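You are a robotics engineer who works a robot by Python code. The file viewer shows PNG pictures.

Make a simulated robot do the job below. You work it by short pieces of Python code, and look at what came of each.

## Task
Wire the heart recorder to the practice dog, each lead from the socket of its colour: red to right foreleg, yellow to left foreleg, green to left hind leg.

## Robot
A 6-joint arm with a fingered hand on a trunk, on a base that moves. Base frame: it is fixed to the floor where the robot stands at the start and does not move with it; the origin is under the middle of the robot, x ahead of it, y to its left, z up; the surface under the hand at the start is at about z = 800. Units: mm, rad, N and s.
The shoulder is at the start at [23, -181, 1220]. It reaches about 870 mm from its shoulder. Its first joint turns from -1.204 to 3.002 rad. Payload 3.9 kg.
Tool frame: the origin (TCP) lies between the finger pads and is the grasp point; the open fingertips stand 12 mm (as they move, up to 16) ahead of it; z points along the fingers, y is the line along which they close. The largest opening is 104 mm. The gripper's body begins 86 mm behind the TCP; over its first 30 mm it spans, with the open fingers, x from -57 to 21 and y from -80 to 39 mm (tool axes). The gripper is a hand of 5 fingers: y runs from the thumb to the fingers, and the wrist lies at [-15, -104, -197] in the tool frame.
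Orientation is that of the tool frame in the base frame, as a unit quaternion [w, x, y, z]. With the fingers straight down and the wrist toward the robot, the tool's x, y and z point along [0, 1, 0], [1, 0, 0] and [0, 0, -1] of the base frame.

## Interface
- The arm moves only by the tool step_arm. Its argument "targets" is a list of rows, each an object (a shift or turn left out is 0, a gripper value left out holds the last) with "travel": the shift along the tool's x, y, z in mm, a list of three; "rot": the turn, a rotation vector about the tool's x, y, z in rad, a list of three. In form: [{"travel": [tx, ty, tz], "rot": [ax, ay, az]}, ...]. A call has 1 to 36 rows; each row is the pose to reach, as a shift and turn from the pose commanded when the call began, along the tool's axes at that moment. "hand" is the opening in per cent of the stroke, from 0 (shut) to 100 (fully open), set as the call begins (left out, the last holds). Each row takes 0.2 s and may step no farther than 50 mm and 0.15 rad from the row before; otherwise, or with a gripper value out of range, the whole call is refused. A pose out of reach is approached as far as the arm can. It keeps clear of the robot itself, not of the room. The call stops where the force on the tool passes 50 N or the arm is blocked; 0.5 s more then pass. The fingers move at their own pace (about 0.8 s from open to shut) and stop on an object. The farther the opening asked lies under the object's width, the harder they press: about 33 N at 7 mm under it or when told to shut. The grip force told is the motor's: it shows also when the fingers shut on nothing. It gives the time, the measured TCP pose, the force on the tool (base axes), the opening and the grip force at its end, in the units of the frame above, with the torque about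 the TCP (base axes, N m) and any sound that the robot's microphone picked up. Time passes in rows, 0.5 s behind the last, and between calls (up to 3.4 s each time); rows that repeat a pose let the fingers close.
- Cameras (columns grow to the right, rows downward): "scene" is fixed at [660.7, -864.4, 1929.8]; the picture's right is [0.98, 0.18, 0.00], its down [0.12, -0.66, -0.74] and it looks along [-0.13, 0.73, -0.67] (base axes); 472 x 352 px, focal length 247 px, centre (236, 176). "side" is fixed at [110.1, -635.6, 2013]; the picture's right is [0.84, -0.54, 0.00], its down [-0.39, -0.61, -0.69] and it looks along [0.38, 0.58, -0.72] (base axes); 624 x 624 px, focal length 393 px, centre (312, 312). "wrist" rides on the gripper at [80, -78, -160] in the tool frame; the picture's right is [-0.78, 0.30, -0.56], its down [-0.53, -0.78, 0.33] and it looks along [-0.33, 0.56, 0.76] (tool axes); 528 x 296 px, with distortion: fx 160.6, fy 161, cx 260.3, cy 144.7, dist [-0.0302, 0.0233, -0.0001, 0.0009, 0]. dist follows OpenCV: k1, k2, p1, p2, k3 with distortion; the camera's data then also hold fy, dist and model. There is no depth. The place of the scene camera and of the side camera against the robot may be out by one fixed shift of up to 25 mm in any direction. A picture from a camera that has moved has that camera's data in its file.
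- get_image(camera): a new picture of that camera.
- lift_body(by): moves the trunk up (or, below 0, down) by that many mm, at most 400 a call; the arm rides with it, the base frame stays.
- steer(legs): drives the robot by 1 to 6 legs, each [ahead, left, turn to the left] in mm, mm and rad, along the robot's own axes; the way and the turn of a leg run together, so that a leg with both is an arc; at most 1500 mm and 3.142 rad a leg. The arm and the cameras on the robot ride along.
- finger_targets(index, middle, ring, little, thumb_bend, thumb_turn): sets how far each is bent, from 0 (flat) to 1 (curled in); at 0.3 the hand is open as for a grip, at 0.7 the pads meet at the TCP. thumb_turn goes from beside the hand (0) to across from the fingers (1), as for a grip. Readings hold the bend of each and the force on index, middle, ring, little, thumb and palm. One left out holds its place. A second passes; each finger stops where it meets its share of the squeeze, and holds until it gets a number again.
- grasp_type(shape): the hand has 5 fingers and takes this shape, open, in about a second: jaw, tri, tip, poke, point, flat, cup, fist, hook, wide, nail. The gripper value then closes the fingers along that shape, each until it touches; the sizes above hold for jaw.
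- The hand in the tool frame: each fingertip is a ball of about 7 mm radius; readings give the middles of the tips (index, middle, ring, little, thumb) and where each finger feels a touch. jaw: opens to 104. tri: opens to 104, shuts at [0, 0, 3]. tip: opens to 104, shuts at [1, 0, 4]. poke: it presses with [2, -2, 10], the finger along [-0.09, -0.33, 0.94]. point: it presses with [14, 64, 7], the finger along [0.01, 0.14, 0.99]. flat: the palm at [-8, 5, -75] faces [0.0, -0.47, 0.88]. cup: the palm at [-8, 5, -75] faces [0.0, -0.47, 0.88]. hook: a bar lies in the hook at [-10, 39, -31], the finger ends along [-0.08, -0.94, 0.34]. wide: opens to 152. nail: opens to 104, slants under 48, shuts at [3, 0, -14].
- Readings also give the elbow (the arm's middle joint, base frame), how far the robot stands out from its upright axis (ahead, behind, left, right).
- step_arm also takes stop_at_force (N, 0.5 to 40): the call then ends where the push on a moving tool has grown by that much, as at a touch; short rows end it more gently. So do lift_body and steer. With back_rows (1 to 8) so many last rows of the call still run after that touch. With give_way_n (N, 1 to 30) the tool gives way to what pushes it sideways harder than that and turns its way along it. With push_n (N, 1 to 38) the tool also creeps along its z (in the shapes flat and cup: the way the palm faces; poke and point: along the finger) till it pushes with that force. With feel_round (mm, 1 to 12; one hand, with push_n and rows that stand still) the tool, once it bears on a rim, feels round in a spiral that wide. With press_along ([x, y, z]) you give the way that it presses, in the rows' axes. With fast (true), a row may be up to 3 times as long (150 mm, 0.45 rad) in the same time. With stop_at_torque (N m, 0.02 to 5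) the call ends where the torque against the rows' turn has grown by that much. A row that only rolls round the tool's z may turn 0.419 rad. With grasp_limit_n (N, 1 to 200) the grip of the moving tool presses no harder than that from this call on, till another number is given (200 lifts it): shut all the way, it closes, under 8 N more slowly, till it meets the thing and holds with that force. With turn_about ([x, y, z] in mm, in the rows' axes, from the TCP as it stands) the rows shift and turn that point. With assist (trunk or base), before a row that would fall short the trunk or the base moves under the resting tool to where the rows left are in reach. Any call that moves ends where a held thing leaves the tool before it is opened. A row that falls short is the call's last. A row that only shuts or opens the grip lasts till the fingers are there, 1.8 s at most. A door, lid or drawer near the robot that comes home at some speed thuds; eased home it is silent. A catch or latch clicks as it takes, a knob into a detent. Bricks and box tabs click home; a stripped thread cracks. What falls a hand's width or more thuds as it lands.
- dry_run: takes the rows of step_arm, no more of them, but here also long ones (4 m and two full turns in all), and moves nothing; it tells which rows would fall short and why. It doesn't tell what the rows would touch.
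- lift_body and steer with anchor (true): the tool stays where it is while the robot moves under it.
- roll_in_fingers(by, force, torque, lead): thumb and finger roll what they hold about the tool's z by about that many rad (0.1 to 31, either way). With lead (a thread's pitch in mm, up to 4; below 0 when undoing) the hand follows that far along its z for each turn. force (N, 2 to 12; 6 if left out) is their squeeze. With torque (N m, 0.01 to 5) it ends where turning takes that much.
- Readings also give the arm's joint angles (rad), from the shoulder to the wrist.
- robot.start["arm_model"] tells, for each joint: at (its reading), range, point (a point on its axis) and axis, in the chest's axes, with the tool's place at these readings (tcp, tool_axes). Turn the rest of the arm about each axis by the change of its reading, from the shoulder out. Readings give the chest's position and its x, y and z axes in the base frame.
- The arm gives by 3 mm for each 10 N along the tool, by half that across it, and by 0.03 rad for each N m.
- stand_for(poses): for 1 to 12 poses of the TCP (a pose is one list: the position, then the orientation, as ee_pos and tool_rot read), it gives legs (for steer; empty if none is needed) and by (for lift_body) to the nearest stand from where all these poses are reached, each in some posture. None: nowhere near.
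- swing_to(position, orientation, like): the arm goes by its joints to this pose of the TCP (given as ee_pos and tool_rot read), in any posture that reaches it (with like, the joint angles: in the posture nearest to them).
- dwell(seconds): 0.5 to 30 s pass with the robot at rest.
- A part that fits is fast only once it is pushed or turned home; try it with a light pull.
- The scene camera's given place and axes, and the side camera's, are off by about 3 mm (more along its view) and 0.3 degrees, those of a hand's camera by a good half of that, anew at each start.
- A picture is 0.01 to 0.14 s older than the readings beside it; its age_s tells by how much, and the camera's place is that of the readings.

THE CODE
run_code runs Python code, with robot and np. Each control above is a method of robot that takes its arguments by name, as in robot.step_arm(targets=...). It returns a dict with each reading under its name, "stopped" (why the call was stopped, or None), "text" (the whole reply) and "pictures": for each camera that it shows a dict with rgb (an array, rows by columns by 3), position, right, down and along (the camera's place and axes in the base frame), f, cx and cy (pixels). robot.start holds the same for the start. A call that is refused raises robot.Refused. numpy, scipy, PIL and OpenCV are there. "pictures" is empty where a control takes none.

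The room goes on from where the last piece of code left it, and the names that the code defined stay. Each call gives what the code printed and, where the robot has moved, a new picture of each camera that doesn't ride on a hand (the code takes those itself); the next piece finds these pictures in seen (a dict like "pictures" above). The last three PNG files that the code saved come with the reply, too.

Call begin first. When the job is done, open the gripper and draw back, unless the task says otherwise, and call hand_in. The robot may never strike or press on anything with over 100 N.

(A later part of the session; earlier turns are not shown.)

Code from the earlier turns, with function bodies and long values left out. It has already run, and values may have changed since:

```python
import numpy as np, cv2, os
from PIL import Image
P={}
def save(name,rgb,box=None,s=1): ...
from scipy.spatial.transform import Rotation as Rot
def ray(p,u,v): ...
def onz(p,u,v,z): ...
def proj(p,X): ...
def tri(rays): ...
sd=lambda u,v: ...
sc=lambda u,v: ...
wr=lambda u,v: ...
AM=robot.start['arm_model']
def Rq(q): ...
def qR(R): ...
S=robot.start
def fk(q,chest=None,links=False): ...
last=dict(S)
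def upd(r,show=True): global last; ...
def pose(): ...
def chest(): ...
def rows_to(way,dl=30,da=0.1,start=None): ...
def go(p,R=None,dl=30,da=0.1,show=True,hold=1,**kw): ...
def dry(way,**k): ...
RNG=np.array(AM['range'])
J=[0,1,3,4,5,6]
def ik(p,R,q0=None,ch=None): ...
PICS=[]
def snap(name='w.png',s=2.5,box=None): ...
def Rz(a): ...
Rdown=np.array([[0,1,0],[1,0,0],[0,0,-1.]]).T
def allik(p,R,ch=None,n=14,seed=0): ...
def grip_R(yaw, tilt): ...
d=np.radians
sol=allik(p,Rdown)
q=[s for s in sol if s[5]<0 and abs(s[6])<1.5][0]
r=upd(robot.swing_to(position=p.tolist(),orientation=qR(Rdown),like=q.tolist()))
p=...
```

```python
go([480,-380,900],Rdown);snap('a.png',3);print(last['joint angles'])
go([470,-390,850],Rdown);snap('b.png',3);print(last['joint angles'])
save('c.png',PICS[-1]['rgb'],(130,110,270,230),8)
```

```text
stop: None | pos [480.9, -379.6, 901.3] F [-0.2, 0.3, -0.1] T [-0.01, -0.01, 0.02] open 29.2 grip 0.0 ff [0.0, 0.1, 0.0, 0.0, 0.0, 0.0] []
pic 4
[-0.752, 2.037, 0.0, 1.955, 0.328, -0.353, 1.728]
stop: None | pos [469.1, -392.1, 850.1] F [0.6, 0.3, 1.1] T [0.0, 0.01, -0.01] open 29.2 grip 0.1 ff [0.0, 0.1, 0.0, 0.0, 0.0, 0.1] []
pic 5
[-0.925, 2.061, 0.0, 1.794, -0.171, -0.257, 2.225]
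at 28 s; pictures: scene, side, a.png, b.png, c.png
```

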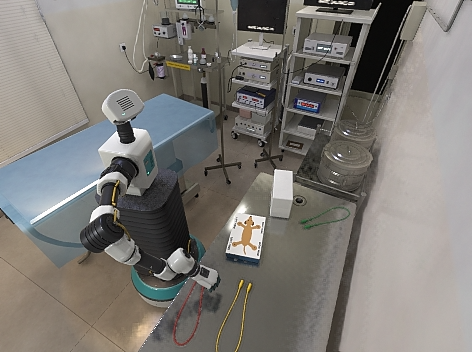

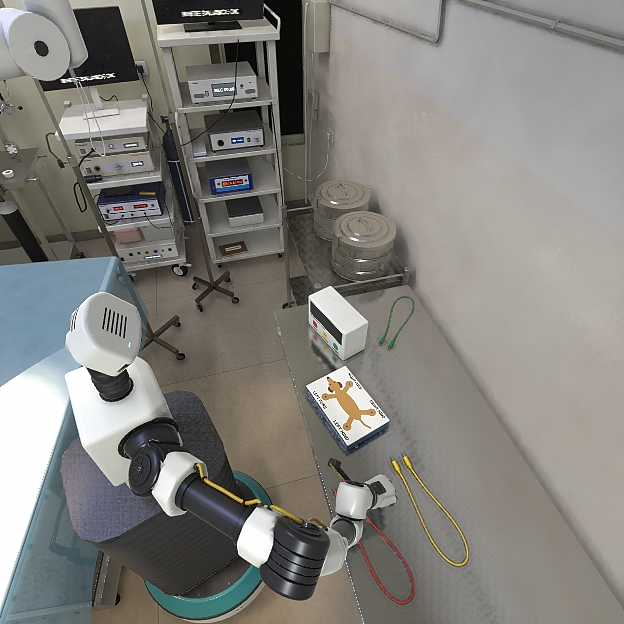

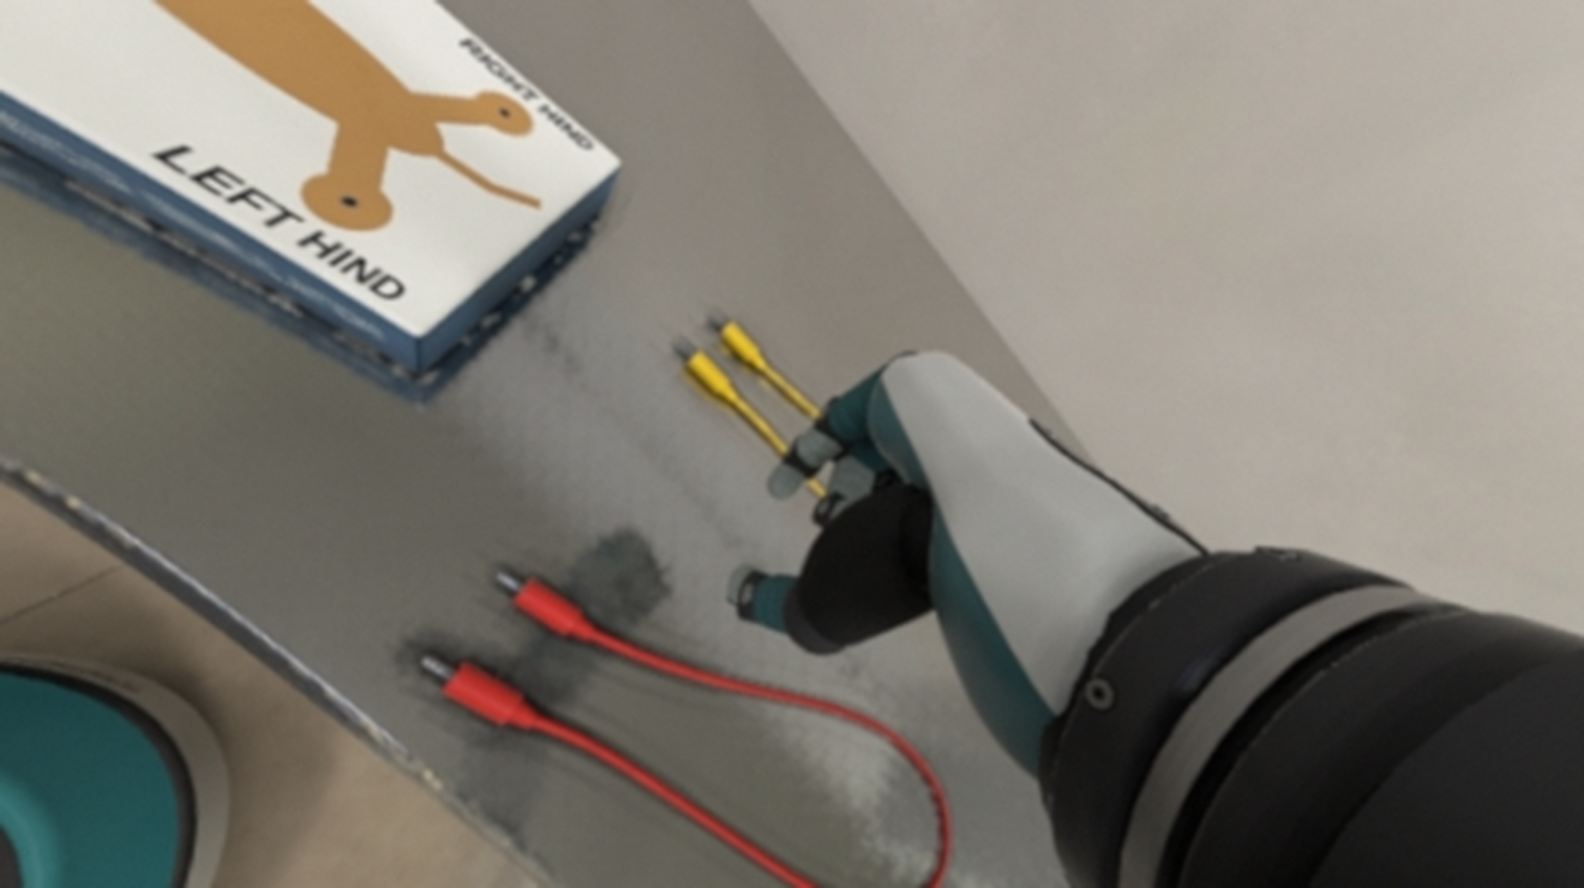

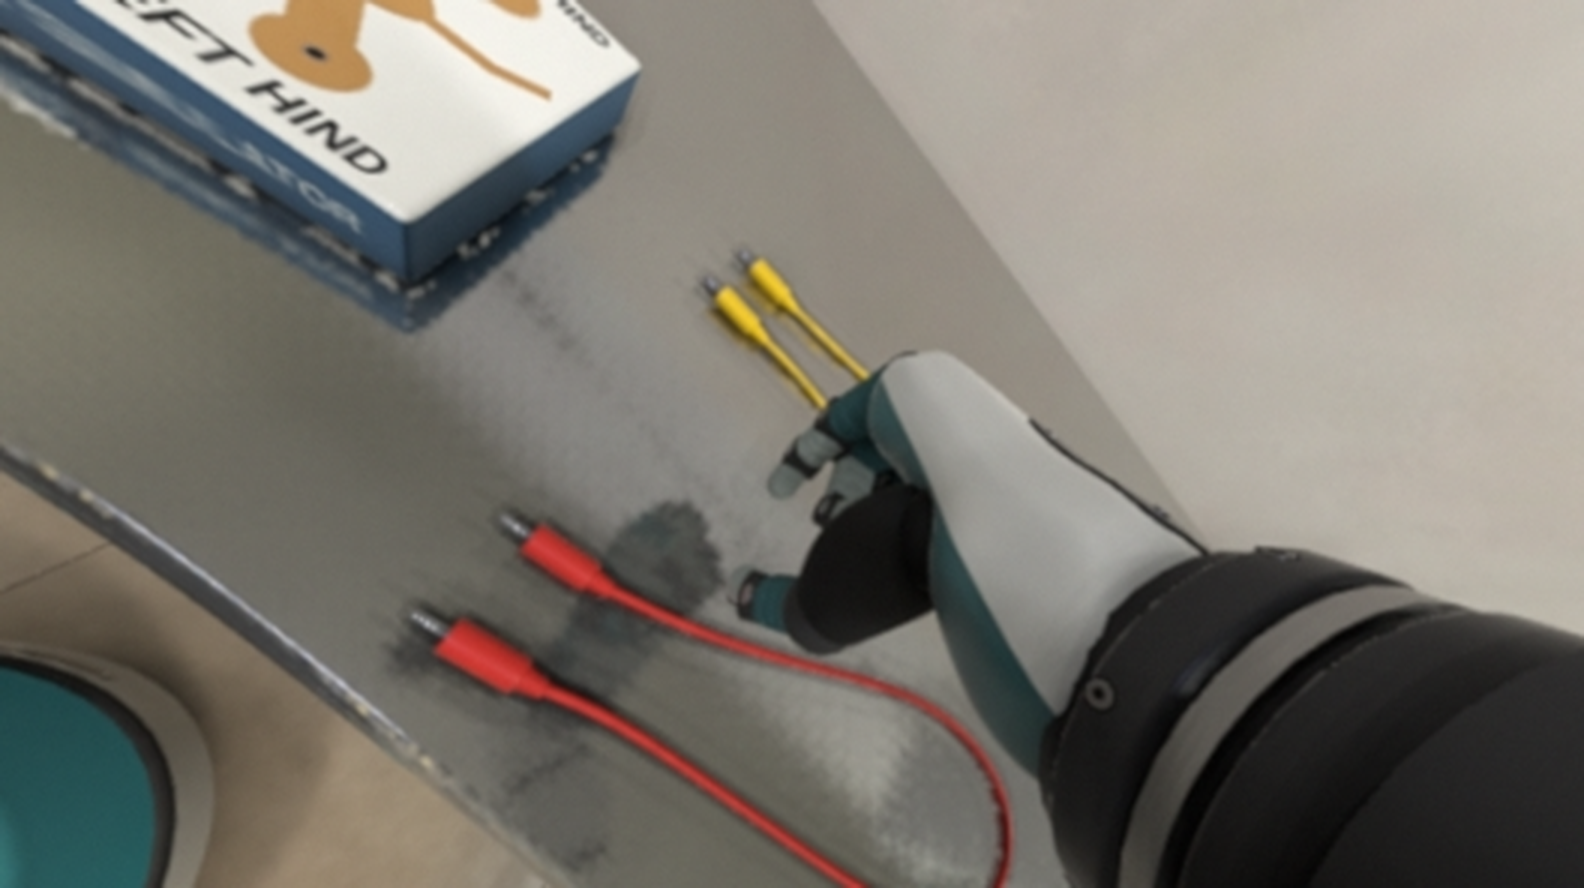

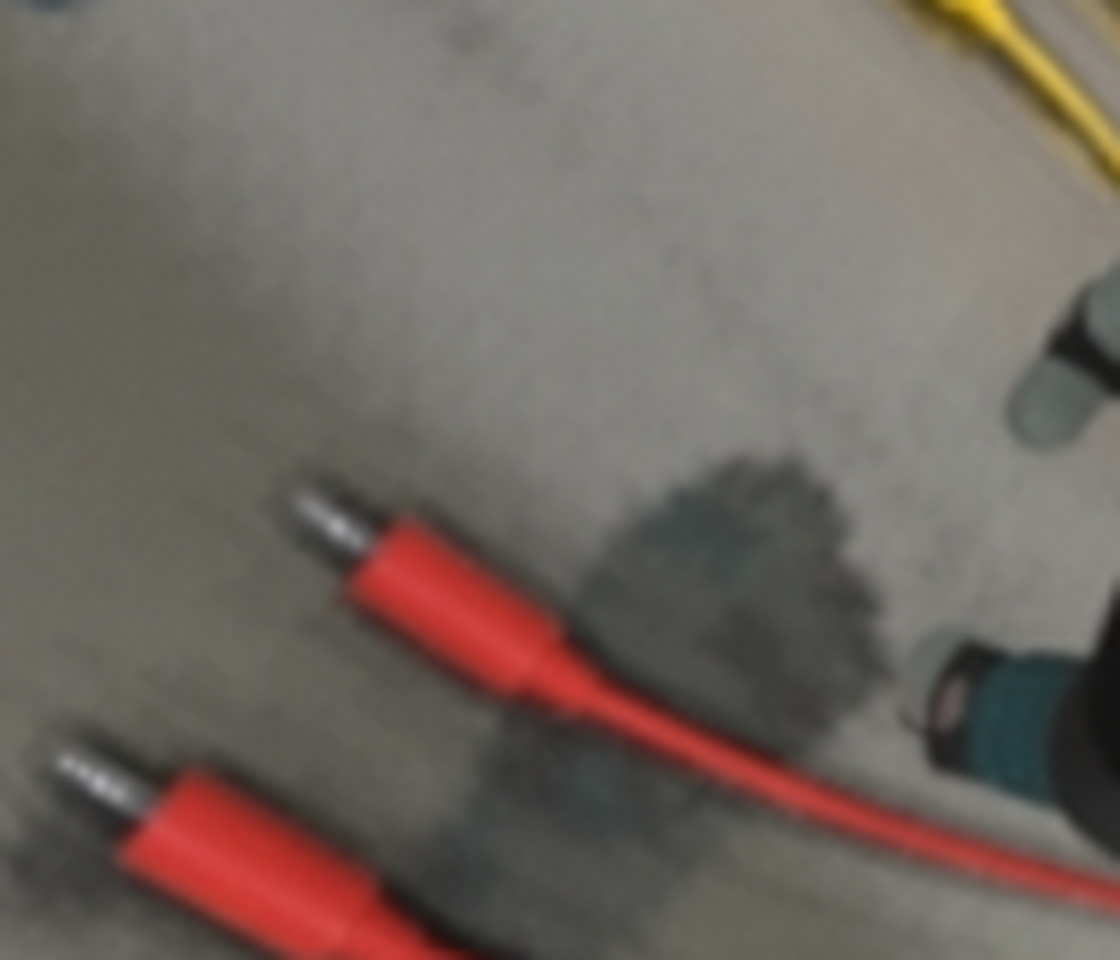

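```python
from PIL import ImageDraw
def rect(p,c,ex,ey,w,h,s=8,grid=10,marks=None):
    # plane picture: centre c, right=ex, up=ey, size w x h mm
    c=np.array(c,float);ex=np.array(ex,float);ey=np.array(ey,float)
    U,V=np.meshgrid((np.arange(int(w*s))+.5)/s-w/2,h/2-(np.arange(int(h*s))+.5)/s)
    X=c+U.reshape(-1,1)*ex+V.reshape(-1,1)*ey
    uv=proj(p,X).astype(np.float32)-PIXOFF
    im=cv2.remap(np.asarray(p['rgb']).astype(np.uint8),uv[:,0].reshape(U.shape),uv[:,1].reshape(U.shape),cv2.INTER_CUBIC)
    im=Image.fromarray(im);dr=ImageDraw.Draw(im,'RGBA')
    if grid:
        for a in np.arange(-(w//2//grid)*grid,w/2,grid):
            x=(a+w/2)*s;dr.line([(x,0),(x,h*s)],fill=(0,255,255,110 if a==0 else 45));dr.text((x+2,2),'%d'%a,fill=(255,255,0,255))
        for a in np.arange(-(h//2//grid)*grid,h/2,grid):
            y=(h/2-a)*s;dr.line([(0,y),(w*s,y)],fill=(0,255,255,110 if a==0 else 45));dr.text((2,y+2),'%d'%a,fill=(255,255,0,255))
    for m in marks or []:
        x=((m-c)@ex+w/2)*s;y=(h/2-(m-c)@ey)*s;dr.ellipse([x-3,y-3,x+3,y+3],outline=(255,0,255,255))
    return im
PIXOFF=np.float32(0.5)
def hcat(ims,name):
    W=sum(i.width for i in ims)+6*len(ims);H=max(i.height for i in ims);o=Image.new('RGB',(W,H));x=0
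    for i in ims:o.paste(i,(x,0));x+=i.width+6
    o.save(name)
EX,EY,EZ=np.eye(3)
hcat([rect(PICS[i],[410,-340,805],EX,EY,80,100,6) for i in (3,4,5)],'a.png')
hcat([rect(PICS[i],[537,-185,833],EX,EY,60,60,8) for i in (3,4,5)],'b.png')
```

```text
at 28 s; pictures: a.png, b.png
```

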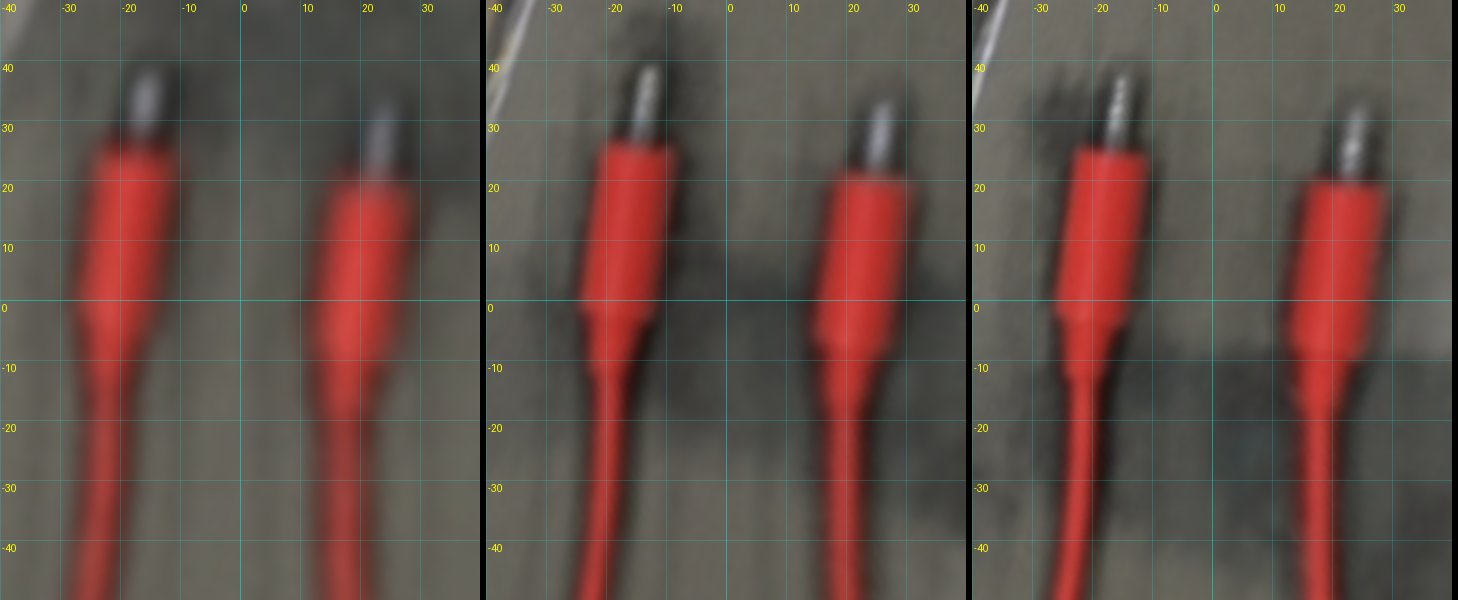

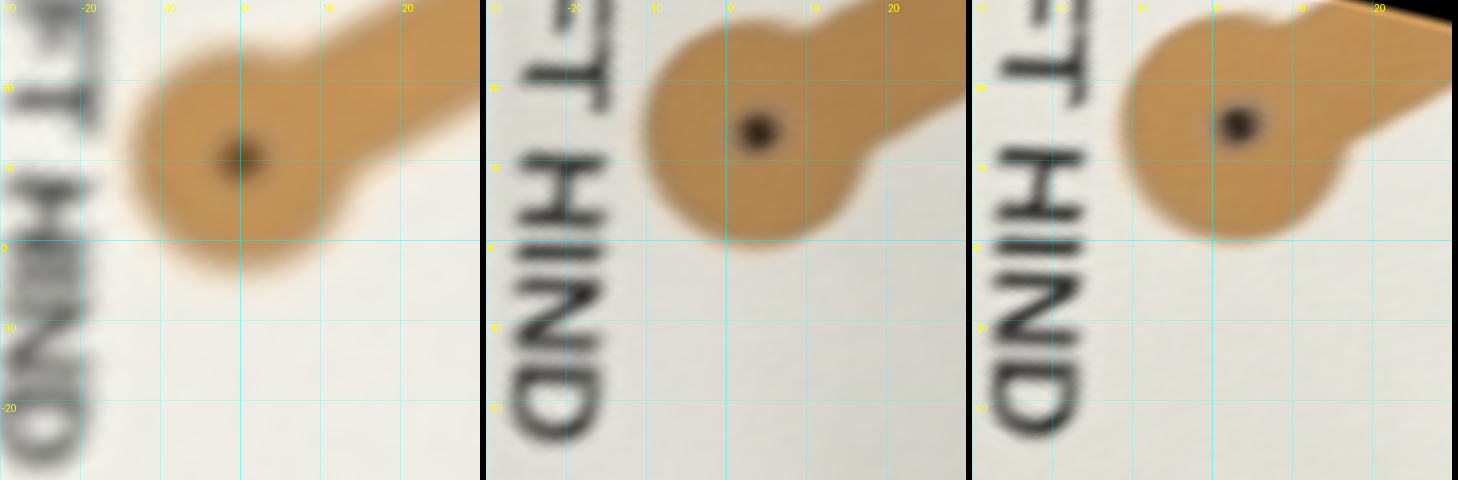

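```python
def chest_at(x,y,h,dz=0):
    R=Rz(h); c0=np.array([-18.,-6.3,1220.5+dz]); A=np.array(S['chest axes']).T
    return R@c0+np.array([x,y,0]),R@A
def jac_min(q,ch):
    p,R=fk(q,ch);Jm=[]
    for j in J:
        q2=q.copy();q2[j]+=1e-4;a,B=fk(q2,ch);Jm.append(np.r_[(a-p)/300,Rot.from_matrix(B@R.T).as_rotvec()]/1e-4)
    return np.linalg.svd(np.array(Jm))[1][-1]
def show_ik(nm,p,R,ch):
    print(nm)
    for q in allik(p,R,ch,n=16): print('   ',q[J].round(2),'elbow',fk(q,ch,True)[2][3].round(),'s',round(jac_min(q,ch),2))
for b in [(100,-50,0,0),(100,-50,0,120)]:
    ch=chest_at(*b);print('== base',b)
    show_ik('red30',[432,-341,810],grip_R(d(85),d(33)),ch)
    show_ik('red0',[392,-335,810],grip_R(d(85),0),ch)
    show_ik('yel30',[600,-356,810],grip_R(d(80),d(33)),ch)
    show_ik('RF',[642,-50,853],grip_R(d(180),d(-57)) @ np.eye(3) if False else grip_R(d(0),d(33))@Rot.from_rotvec([0,d(-90),0]).as_matrix(),ch)
    print(grip_R(d(0),d(33))@Rot.from_rotvec([0,d(-90),0]).as_matrix())
```

```text
== base (100, -50, 0, 0)
red30
    [-0.69  1.22  1.84 -1.19  0.21  2.89] elbow [  67. -544. 1115.] s 0.08
    [-1.03  1.86  1.83 -1.75 -0.35 -2.33] elbow [ 218. -551. 1238.] s 0.1
    [-0.75  1.17  2.16  0.61 -0.28  1.06] elbow [  51. -538. 1109.] s 0.07
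    [-0.93  1.87  2.19  2.38  0.38 -0.18] elbow [ 218. -550. 1249.] s 0.05
red0
    [-0.53  0.43  2.43  0.1  -1.2   0.44] elbow [ -18. -371.  951.] s 0.16
    [-0.53  1.3   2.33 -2.74  0.95 -2.05] elbow [  99. -552. 1130.] s 0.15
yel30
    [ 0.09  0.58  1.77  0.89 -1.    0.43] elbow [ 164. -415.  945.] s 0.36
RF
[[ 0.545  0.    -0.839]
 [ 0.    -1.     0.   ]
 [-0.839  0.    -0.545]]
== base (100, -50, 0, 120)
red30
    [-0.39  0.68  1.45 -1.42  0.54  2.58] elbow [  40. -441. 1094.] s 0.22
    [-0.43  0.64  1.86  1.07 -0.59  0.16] elbow [  27. -431. 1090.] s 0.23
red0
    [-0.5   0.22  2.06  0.04 -0.87  0.25] elbow [ -20. -305. 1048.] s 0.38
    [-0.49  0.75  1.98 -2.82  0.76 -2.61] elbow [  23. -459. 1117.] s 0.32
yel30
    [ 0.15  0.42  1.4   0.95 -0.82  0.08] elbow [ 182. -369. 1043.] s 0.28
    [ 0.19  0.51  0.98 -1.72  0.72  2.68] elbow [ 192. -394. 1058.] s 0.24
RF
[[ 0.545  0.    -0.839]
 [ 0.    -1.     0.   ]
 [-0.839  0.    -0.545]]
at 28 s; pictures: none, as the robot has not moved
```

```python
def pinR(u,y,t):
    u=np.array(u,float);u/=np.linalg.norm(u);y=np.array(y,float);y-=u*(u@y);y/=np.linalg.norm(y);w=np.cross(u,y)
    return np.stack([u*np.cos(t)-w*np.sin(t),y,u*np.sin(t)+w*np.cos(t)],1)
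def hd(a): return np.array([np.cos(d(a)),np.sin(d(a)),0])
def dogR(h,t): return pinR([0,0,-1],hd(h+90),d(t))
def flatR(h,t): return pinR(hd(h),hd(h-90),d(t))
for b in [(100,-50,0,120),(20,0,0,120)]:
    ch=chest_at(*b);print('== base',b)
    for h in (0,45,90): show_ik('RF %d'%h,[642,-50,853],dogR(h,33),ch)
for b in [(200,300,0,120),(230,450,0,120),(230,450,d(-20),120)]:
    ch=chest_at(*b);print('== base',b)
    for t in (0,30): show_ik('rec red %d'%t,[680,245,845],flatR(0,t),ch)
```

```text
== base (100, -50, 0, 120)
RF 0
    [ 0.15 -0.11  1.24 -2.12  0.69  0.57] elbow [ 185. -196. 1016.] s 0.24
    [ 0.13 -0.33  1.55  0.57 -0.87 -2.24] elbow [ 177. -127. 1030.] s 0.37
RF 45
    [ 0.58  0.04  0.62 -1.94  1.38  0.  ] elbow [ 316. -247. 1071.] s 0.22
    [ 0.53 -0.05  1.08  1.08 -1.5  -2.74] elbow [ 302. -217. 1061.] s 0.26
RF 90
== base (20, 0, 0, 120)
RF 0
    [ 0.42 -0.02  0.88 -1.91  0.68  0.41] elbow [ 189. -178. 1042.] s 0.21
    [ 0.39 -0.15  1.26  0.75 -0.82 -2.25] elbow [ 178. -134. 1041.] s 0.31
RF 45
RF 90
== base (200, 300, 0, 120)
rec red 0
rec red 30
== base (230, 450, 0, 120)
rec red 0
    [ 0.27 -0.1   1.62  2.38  1.79 -1.74] elbow [ 355.  299. 1025.] s 0.45
    [ 0.3  -0.3   1.28 -0.93 -1.6   1.65] elbow [ 359.  365. 1041.] s 0.42
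rec red 30
    [-0.03 -0.13  1.86  2.36  1.3  -1.41] elbow [ 256.  308. 1010.] s 0.39
    [-0.01 -0.34  1.51 -1.1  -1.09  2.  ] elbow [ 265.  378. 1027.] s 0.36
== base (230, 450, np.float64(-0.3490658503988659), 120)
rec red 0
rec red 30
at 28 s; pictures: none, as the robot has not moved
```

```python
for nm,uv in {'stand1 wheels':(181,357),'s1b':(176,323),'stand2':(236,301),'s2b':(199,309),'s2c':(226,277),'s2d':(196,287),'trolley leg':(287,308),'bluefoot':(108,607)}.items():
    print(nm,onz(P['side'],*uv,20).round())
print('blue table',[onz(P['side'],*uv,850).round() for uv in [(117,258),(0,268),(60,600)]])
hcat([rect(P['side'],[200,300,20],EX,EY,1600,2000,0.45,200),rect(P['scene'],[200,300,20],EX,EY,1600,2000,0.45,200)],'a.png')
```

```text
stand1 wheels [ 236. 1091.   20.]
s1b [ 308. 1391.   20.]
stand2 [ 746. 1364.   20.]
s2b [ 491. 1432.   20.]
s2c [ 794. 1646.   20.]
s2d [ 558. 1663.   20.]
trolley leg [1020. 1103.   20.]
bluefoot [-459.   20.   20.]
blue table [array([ 132., 1101.,  850.]), array([-339., 1318.,  850.]), array([-316., -176.,  850.])]
at 28 s; pictures: a.png
```

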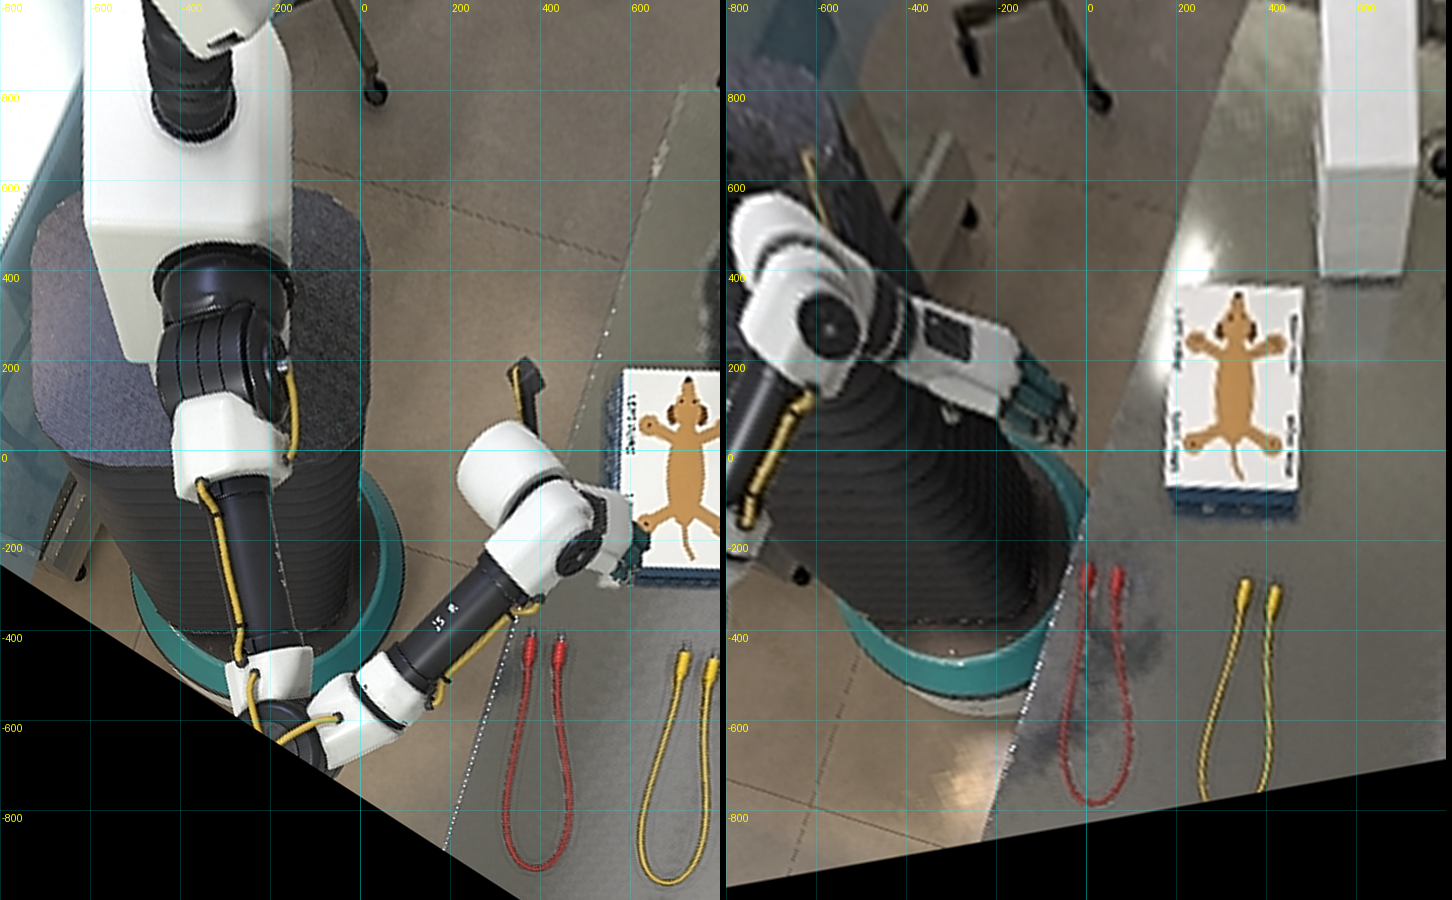

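```python
print(tri([ray(P['side'],117,258),ray(P['scene'],215,113)]))
go([480,-350,960],Rdown)
r=upd(robot.lift_body(by=115));print(r['text'])
p=np.array([500,-250,1050.]);R=flatR(90,15)
show_ik('x',p,R,chest())
```

```text
(array([ 130.497, 1062.588,  870.837]), [4.55, 4.55])
stop: None | pos [479.8, -349.4, 960.8] F [-0.2, -0.2, -0.3] T [0.02, -0.01, 0.0] open 29.2 grip 0.0 ff [0.1, 0.1, 0.1, 0.1, 0.0, 0.0] []
stop: None | pos [480.6, -348.1, 1072.6] F [-0.6, 0.1, 0.0] T [0.03, 0.02, -0.01] open 29.2 grip 0.0 ff [0.0, 0.1, 0.0, 0.0, 0.0, 0.0] []
t: 32.3
ee_pos: [480.6, -348.1, 1072.6]
tool_rot: [0.0, 0.705, 0.709, 0.001]
force: [-0.6, 0.1, 0.0]
wrist_torque: [0.03, 0.02, -0.01]
opening: 29.2
grasp_force: 0.0
shape: tip
bend: [0.57, 0.93, 0.95, 0.96, 0.59, 1.0]
finger forces: [0.0, 0.1, 0.0, 0.0, 0.0, 0.0]
fingertips: [[-0.4, 22.2, 4.0], [-9.2, -3.9, -47.0], [-25.0, -6.5, -56.1], [-36.2, -7.4, -61.4], [-0.3, -24.5, 2.9]]
joint angles: [-0.661, 2.129, 0.0, 2.063, 0.576, -0.412, 1.6]
elbow: [140.9, -462.5, 1454.3]
trunk travel left (down, up): [-440.0, 17.0]
robot x, y, heading: [0.9, 2.0, -0.001]
stands out: [528.0, 284.0, 284.0, 546.0]
chest position: [-28.9, -4.2, 1336.8]
chest axes: [[1.0, 0.0, -0.0021], [0.0, 1.0, 0.0038], [0.0021, -0.0038, 1.0]]
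x
    [ 0.34  0.33  2.02  0.52 -1.64  0.32] elbow [ 142. -290. 1053.] s 0.31
    [ 0.36  0.68  1.74 -2.27  1.38 -2.91] elbow [ 128. -390. 1107.] s 0.37
at 32 s; pictures: scene, side
```

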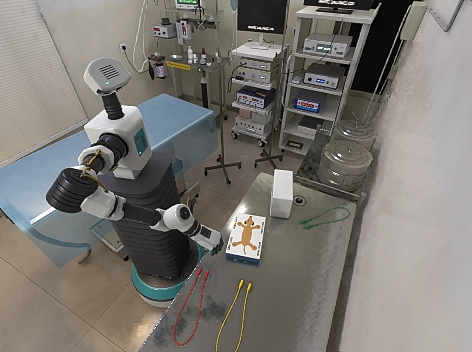

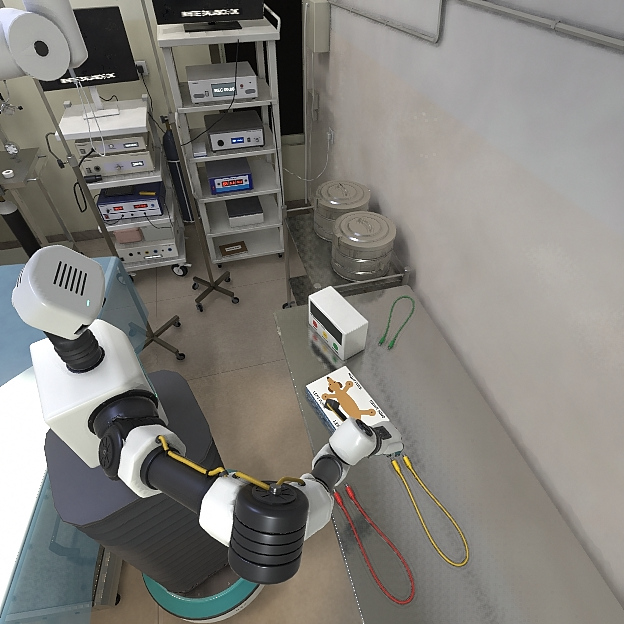

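```python
q=[s for s in allik(p,R,n=16) if s[5]<0 and s[1]<1][0]
r=upd(robot.swing_to(position=p.tolist(),orientation=qR(R),like=q.tolist()));print(r['joint angles'],r['elbow'])
snap('b.png')
hcat([rect(P['side'],[0,300,870],EX,EY,1600,2000,0.45,200),rect(P['scene'],[0,300,870],EX,EY,1600,2000,0.45,200)],'a.png')
```

```text
stop: None | pos [500.0, -248.8, 1050.1] F [0.4, 0.5, 0.2] T [0.01, -0.02, 0.02] open 29.2 grip 0.1 ff [0.1, 0.1, 0.0, 0.0, 0.0, 0.0] []
[0.347, 0.319, 0.0, 2.023, 0.51, -1.658, 0.319] [146.3, -284.1, 1052.8]
pic 6
at 37 s; pictures: scene, side, b.png, a.png
```

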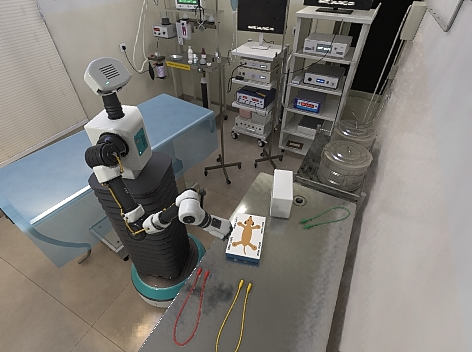

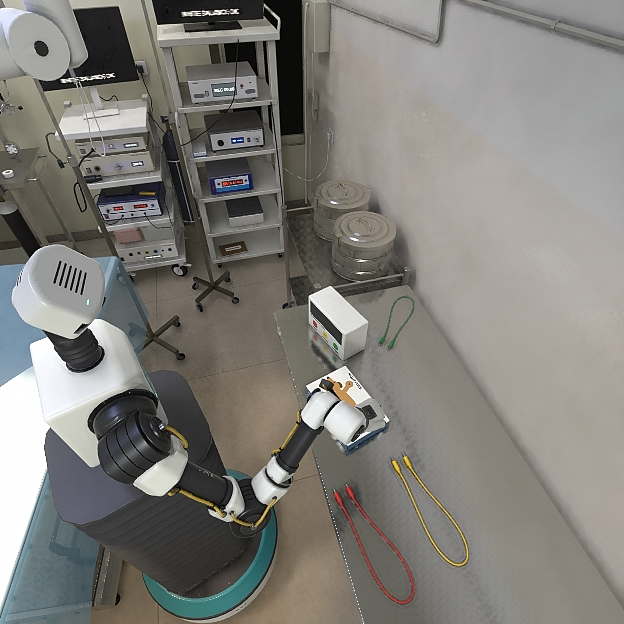

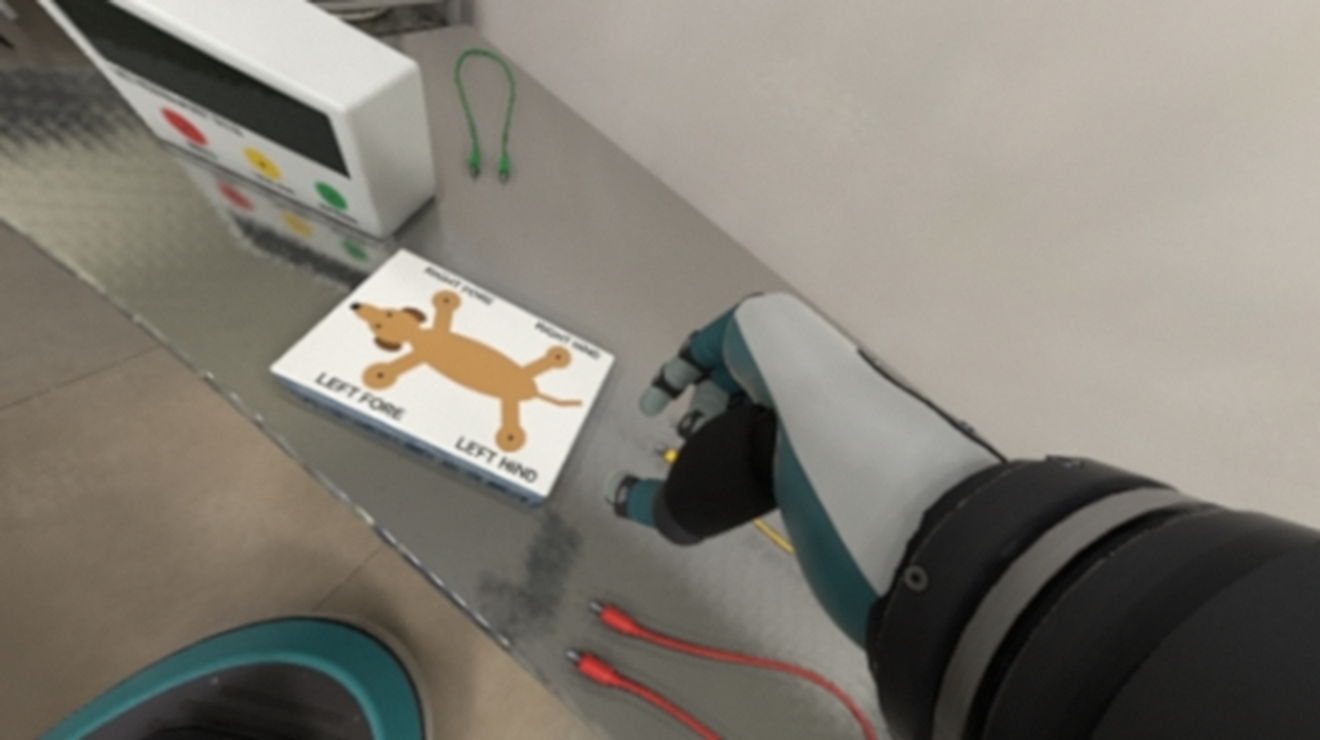

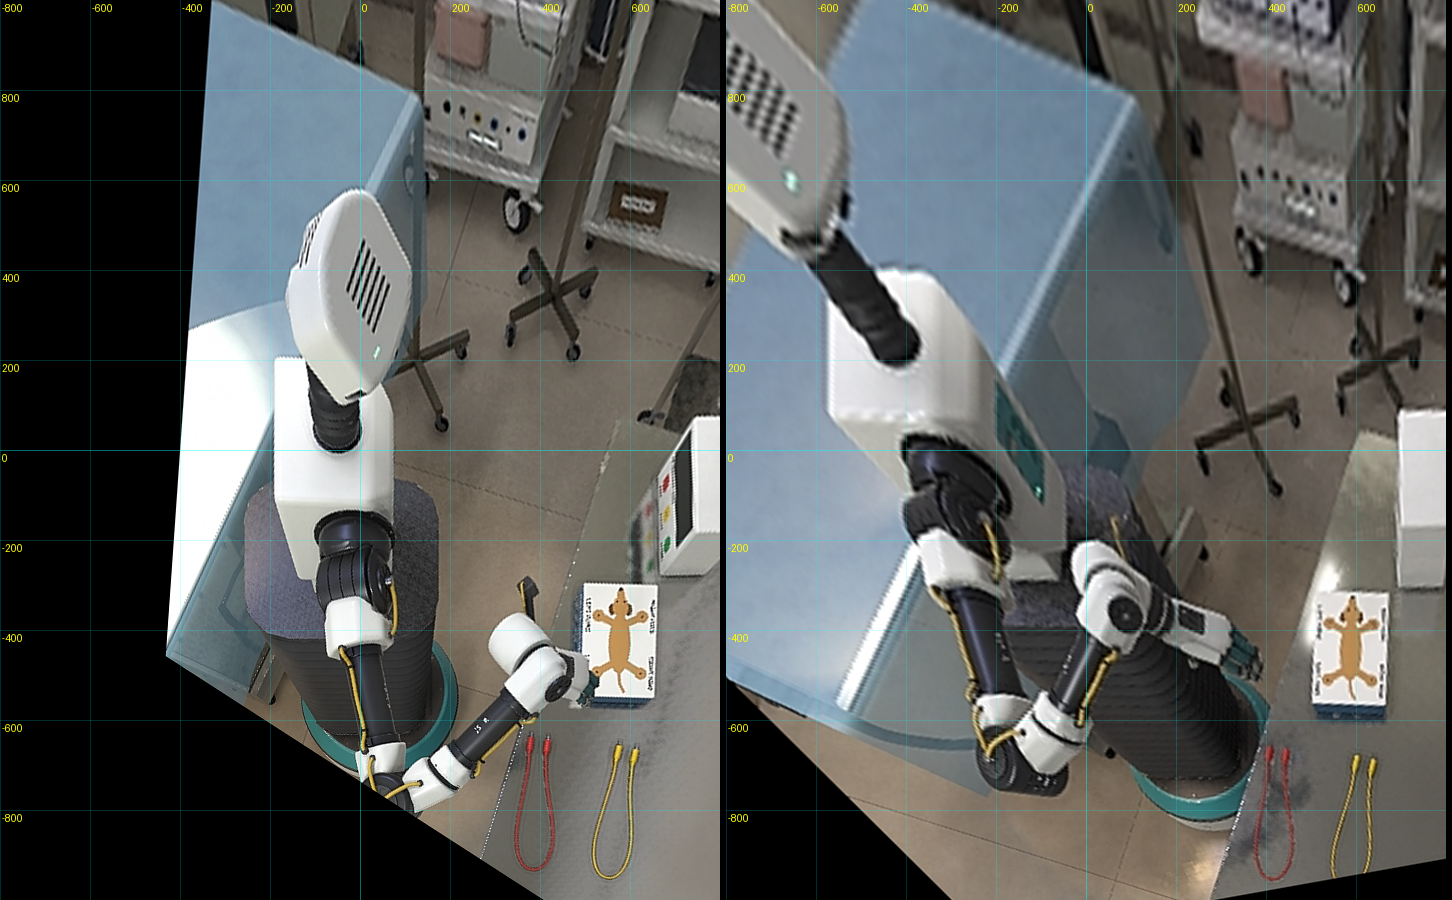

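```python
def simpath(way,ch=None,q=None,start=None,verbose=True):
    ch=ch or chest();q=np.array(last['joint angles'] if q is None else q,float);pa,Ra=start or pose();ok=True
    for p1,R1 in way:
        p1=np.array(p1,float);rv=Rot.from_matrix(Ra.T@R1).as_rotvec();n=int(max(1,np.linalg.norm(p1-pa)/30,np.linalg.norm(rv)/.12))+1;smin=9;emax=0;Q=[]
        for i in range(1,n+1):
            q,e=ik(pa+(p1-pa)*i/n,Ra@Rot.from_rotvec(rv*i/n).as_matrix(),q,ch);smin=min(smin,jac_min(q,ch));emax=max(emax,e);Q.append(q)
        if verbose:print(p1.round(),'q',q[J].round(2),'smin %.2f err %.3f'%(smin,emax),'elbow',fk(q,ch,True)[2][3].round(),'q2min %.2f'%min(a[1] for a in Q))
        ok&=emax<2e-3;pa,Ra=p1,R1
    return ok,q
way=[([570,-200,900],flatR(90,15)),([590,-130,890],flatR(90,25)),([600,-130,890],flatR(50,20)),([580,-130,930],dogR(30,75)),([600,-60,930],dogR(0,50)),([620,0,920],dogR(0,33))]
simpath(way);dry(way)
```

```text
[ 570. -200.  900.] q [ 0.39  0.06  1.47  0.29 -1.2   0.07] smin 0.35 err 0.000 elbow [ 163. -202. 1043.] q2min 0.06
[ 590. -130.  890.] q [ 0.44 -0.03  1.35  0.36 -1.12  0.1 ] smin 0.41 err 0.000 elbow [ 178. -172. 1050.] q2min -0.03
[ 600. -130.  890.] q [ 0.39 -0.26  1.26 -0.51 -0.99  0.96] smin 0.37 err 0.000 elbow [ 161.  -96. 1054.] q2min -0.26
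[ 580. -130.  930.] q [ 0.92  0.02  0.76  0.7  -1.78 -2.08] smin 0.16 err 0.000 elbow [ 292. -187. 1161.] q2min -0.24
[600. -60. 930.] q [ 0.43 -0.17  1.47  0.51 -1.28 -1.78] smin 0.24 err 0.000 elbow [ 176. -126. 1054.] q2min -0.17
[620.   0. 920.] q [ 0.36 -0.3   1.41  0.51 -0.93 -2.08] smin 0.39 err 0.000 elbow [ 150.  -84. 1052.] q2min -0.30
would fall short: row 8, 9, 10, 24, 25 (row 8: the arm would meet the robot's body; short by 4.0 mm and 0.262 rad; another posture of the arm reaches the last pose; with assist the robot looks for a place from which the rows are in reach)
fingertips at the last pose, as now bent (base frame): [[623.0, 22.0, 919.0], [585.0, -5.0, 954.0], [586.0, -8.0, 972.0], [587.0, -9.0, 985.0], [623.0, -25.0, 919.0]]
at 37 s; pictures: scene, side
```

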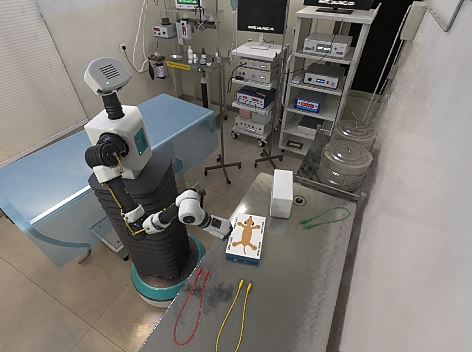

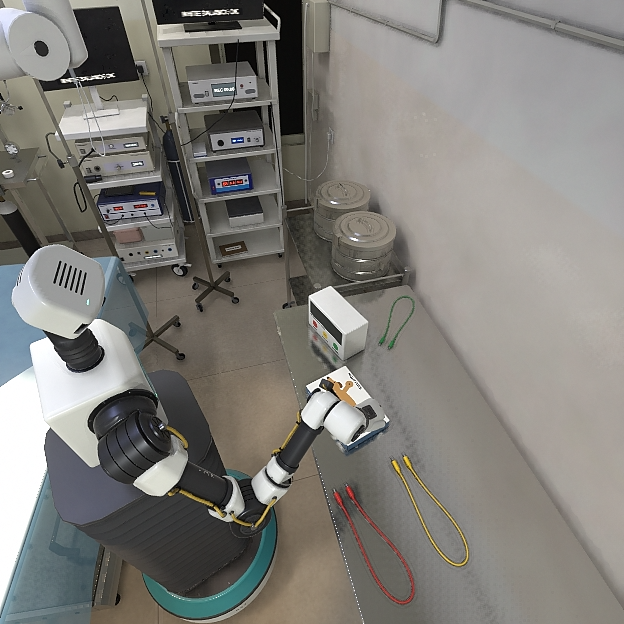

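```python
AX=[np.array(a)/max(np.linalg.norm(a),1e-9) for a in AM['axis']];PT=np.array(AM['point']);AT=np.array(AM['at'])
KK=[np.array([[0,-a[2],a[1]],[a[2],0,-a[0]],[-a[1],a[0],0]]) for a in AX];KK2=[k@k for k in KK];TCP0=np.array(AM['tcp']);TA=Rot.from_matrix(np.array(AM['tool_axes']).T).as_matrix()
def fkJ(q,ch):
    R=ch[1].copy();t=ch[0].copy();Ps=[];As=[]
    for i in J:
        Ps.append(R@PT[i]+t);As.append(R@AX[i]);th=q[i]-AT[i]
        Ri=np.eye(3)+np.sin(th)*KK[i]+(1-np.cos(th))*KK2[i];t=R@(PT[i]-Ri@PT[i])+t;R=R@Ri
    p=R@TCP0+t;Ps=np.array(Ps);As=np.array(As)
    return p,R@TA,np.vstack([np.cross(As,p-Ps).T/300,As.T]),Ps
def logR(M):
    c=np.clip((np.trace(M)-1)/2,-1,1);a=np.arccos(c);v=np.array([M[2,1]-M[1,2],M[0,2]-M[2,0],M[1,0]-M[0,1]])
    return v*.5 if a<1e-6 else v*a/(2*max(np.sin(a),1e-6))
def ik(p,R,q0=None,ch=None,it=40):
    q=np.array(last['joint angles'] if q0 is None else q0,float);ch=ch or chest()
    for _ in range(it):
        a,B,Jm,_=fkJ(q,ch);e=np.r_[(p-a)/300,logR(R@B.T)];n=np.linalg.norm(e)
        if n<1e-5:break
        dq=Jm.T@np.linalg.solve(Jm@Jm.T+np.eye(6)*(1e-4+.05*n*n),e);m=np.abs(dq).max()
        q[J]=np.clip(q[J]+dq*min(1,.5/max(m,1e-9)),RNG[J,0],RNG[J,1])
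    return q,float(n)
def jac_min(q,ch): return np.linalg.svd(fkJ(q,ch)[2])[1][-1]
def chest_at(x,y,h,dz=115):
    R=Rz(h);f=dz/115;c0=np.array([-18-11.8*f,-6.3,1220.5+dz]);A=Rot.from_rotvec([0,0.0478-.0457*f,0]).as_matrix()
    return R@c0+np.array([x,y,0]),R@A
def clear(x,y): return 448.6-(.953*x-.304*y),(.912*x-.41*y)+317
def score(q,ch):
    return min((q[1]+0.05)/.35,(jac_min(q,ch)-.1)/.2,(q[3]-.7)/.5,(2.45-q[3])/.3,(1.95-abs(q[5]))/.35,(2.95-abs(q[6]))/.5,(2.8-abs(q[4]))/.5,(q[0]+1.1)/.3,(-q[5]-.3)/.4)
def best_base(poses,ys=np.arange(-300,701,100),hs=(-20,0,20,40,60),dzs=(115,),top=6):
    out=[]
    for y in ys:
        xa=(448.6-325+.304*y)/.953;xb=(330-317+.41*y)/.912
        for x in {round(xa),round((xa+xb)/2),round(xb)}:
            for h in hs:
                for dz in dzs:
                    ch=chest_at(x,y,d(h),dz);sc=[];qs=[]
                    for p,R in poses:
                        b=(-9,None)
                        for q7 in (0,-2,2):
                            q,e=ik(np.array(p,float),R,np.array([.2,.4,0,1.6,0,-1.1,q7]),ch,25)
                            if e<1e-3: b=(score(q,ch),q);break
                        sc.append(b[0]);qs.append(b[1])
                        if b[0]<-1:break
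                    out.append((min(sc),x,y,h,dz,qs))
    out.sort(key=lambda a:-a[0])
    for o in out[:top]: print(round(o[0],2),o[1:5],[None if q is None else q[J].round(2).tolist() for q in o[5]])
    return out
import time;t0=time.time()
print('red+RF');best_base([([432,-341,810],flatR(85,33)),([642,-48,853],dogR(0,33))],ys=np.arange(-200,401,100));print(time.time()-t0)
print('RF');best_base([([642,-48,853],dogR(0,33)),([642,-48,953],dogR(0,33))],ys=np.arange(-200,501,100))
print('rec0');best_base([([680,245,845],flatR(0,0))],ys=np.arange(200,701,100))
print('rec30');best_base([([680,245,845],flatR(0,30))],ys=np.arange(200,701,100));print(time.time()-t0)
```

```text
red+RF
0.38 (193, np.int64(200), 0, 115) [[-0.39, 1.08, 1.01, 2.43, -0.9, -0.98], [-0.19, 0.46, 1.8, 1.32, -0.77, -2.21]]
0.37 (110, np.int64(100), 0, 115) [[-0.37, 0.98, 1.44, 1.94, -0.62, -0.47], [0.08, 0.08, 1.62, 0.94, -0.91, -2.18]]
0.35 (59, np.int64(100), 0, 115) [[-0.15, 0.86, 1.32, 1.72, -0.76, -0.38], [0.24, 0.07, 1.42, 0.96, -0.9, -2.23]]
0.33 (162, np.int64(100), 0, 115) [[-0.58, 1.11, 1.49, 2.3, -0.5, -0.72], [-0.08, 0.09, 1.8, 0.94, -0.91, -2.16]]
0.33 (149, np.int64(200), 0, 115) [[-0.2, 1.02, 0.95, 2.21, -0.94, -0.86], [-0.04, 0.4, 1.67, 1.29, -0.84, -2.23]]
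0.26 (193, np.int64(200), -20, 115) [[0.3, 0.7, 0.89, 1.56, -1.23, -0.76], [0.14, 0.04, 1.57, 1.06, -1.2, -2.41]]
1.7332298755645752
RF
0.93 (225, np.int64(300), -20, 115) [[0.17, 0.31, 1.47, 1.36, -1.2, -2.49], [0.15, 0.4, 1.79, 1.35, -1.25, -2.17]]
0.92 (104, np.int64(200), 0, 115) [[0.12, 0.35, 1.51, 1.27, -0.89, -2.27], [0.1, 0.44, 1.81, 1.15, -0.97, -1.93]]
0.88 (149, np.int64(200), 0, 115) [[-0.04, 0.4, 1.67, 1.29, -0.84, -2.23], [-0.06, 0.53, 1.97, 1.18, -0.89, -1.87]]
0.86 (187, np.int64(300), -20, 115) [[0.29, 0.25, 1.33, 1.31, -1.21, -2.52], [0.27, 0.32, 1.66, 1.27, -1.3, -2.21]]
0.76 (193, np.int64(200), 0, 115) [[-0.19, 0.46, 1.8, 1.32, -0.77, -2.21], [-0.23, 0.63, 2.1, 1.19, -0.77, -1.82]]
0.72 (149, np.int64(300), -20, 115) [[0.43, 0.2, 1.15, 1.27, -1.21, -2.58], [0.39, 0.24, 1.51, 1.21, -1.32, -2.25]]
rec0
1.0 (329, np.int64(700), 0, 115) [[-0.02, 0.34, 1.62, -0.3, -1.6, 1.57]]
0.98 (341, np.int64(700), 0, 115) [[-0.06, 0.36, 1.66, -0.28, -1.61, 1.58]]
0.96 (353, np.int64(700), 0, 115) [[-0.11, 0.37, 1.7, -0.27, -1.61, 1.6]]
0.39 (284, np.int64(600), 20, 115) [[-0.26, 0.47, 1.82, -0.13, -1.81, 1.97]]
0.38 (303, np.int64(600), 20, 115) [[-0.32, 0.48, 1.88, -0.12, -1.82, 2.0]]
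0.38 (321, np.int64(600), 20, 115) [[-0.38, 0.48, 1.93, -0.12, -1.82, 2.03]]
rec30
1.43 (353, np.int64(700), 0, 115) [[-0.43, 0.45, 1.82, -0.39, -1.08, 2.15]]
1.39 (341, np.int64(700), 0, 115) [[-0.39, 0.44, 1.79, -0.39, -1.09, 2.13]]
1.35 (329, np.int64(700), 0, 115) [[-0.35, 0.42, 1.76, -0.39, -1.09, 2.1]]
1.01 (284, np.int64(600), 20, 115) [[-0.54, 0.43, 1.9, -0.46, -1.33, 2.45]]
0.95 (303, np.int64(600), 20, 115) [[-0.6, 0.42, 1.93, -0.48, -1.32, 2.47]]
0.9 (321, np.int64(600), 20, 115) [[-0.66, 0.41, 1.96, -0.5, -1.31, 2.5]]
4.806323051452637
at 37 s; pictures: none, as the robot has not moved
```

```python
def base(): return np.array(last['robot x, y, heading'],float)
def drive(x,y,h=0,**kw):
    b=base();dv=Rz(-b[2])@np.array([x-b[0],y-b[1],0])
    r=upd(robot.steer(legs=[[float(dv[0]),float(dv[1]),float(d(h)-b[2])]],**kw));print('base',base());return r
drive(110,150)
way=[([590,-180,900],flatR(90,10)),([620,-90,880],flatR(90,10)),([600,-130,890],flatR(50,20)),([600,-130,900],flatR(115,20)),([580,-130,950],dogR(10,70)),([620,-60,930],dogR(0,50)),([630,-20,900],dogR(0,33))]
simpath(way);dry(way)
```

```text
stop: None | pos [607.1, -101.6, 1050.0] F [0.0, 0.2, 0.3] T [0.01, -0.01, -0.02] open 29.2 grip 0.1 ff [0.1, 0.0, 0.0, 0.0, 0.0, 0.0] []
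base [110.2   150.5     0.005]
[ 590. -180.  900.] q [ 0.1   0.46  1.75  0.57 -1.17  0.13] smin 0.32 err 0.000 elbow [ 179. -178. 1045.] q2min 0.37
[620. -90. 880.] q [ 0.2   0.14  1.66  0.28 -1.21  0.07] smin 0.42 err 0.000 elbow [ 213.  -77. 1022.] q2min 0.14
[ 600. -130.  890.] q [ 0.06  0.11  1.76 -0.1  -1.13  0.86] smin 0.43 err 0.000 elbow [ 168.  -68. 1011.] q2min 0.11
[ 600. -130.  900.] q [ 0.29  0.45  1.53  1.   -1.35 -0.33] smin 0.37 err 0.000 elbow [ 233. -177. 1061.] q2min 0.16
[ 580. -130.  950.] q [ 0.33  0.52  1.68  1.23 -1.69 -1.61] smin 0.36 err 0.000 elbow [ 239. -197. 1076.] q2min 0.46
[620. -60. 930.] q [ 0.15  0.3   1.84  0.94 -1.29 -1.69] smin 0.38 err 0.000 elbow [ 197. -130. 1030.] q2min 0.30
[630. -20. 900.] q [ 0.03  0.17  1.8   0.94 -0.98 -2.04] smin 0.34 err 0.000 elbow [ 160.  -87. 1012.] q2min 0.17
every row is in reach
fingertips at the last pose, as now bent (base frame): [[635.0, 3.0, 898.0], [597.0, -24.0, 933.0], [598.0, -27.0, 952.0], [599.0, -28.0, 964.0], [634.0, -44.0, 898.0]]
at 39 s; pictures: scene, side
```

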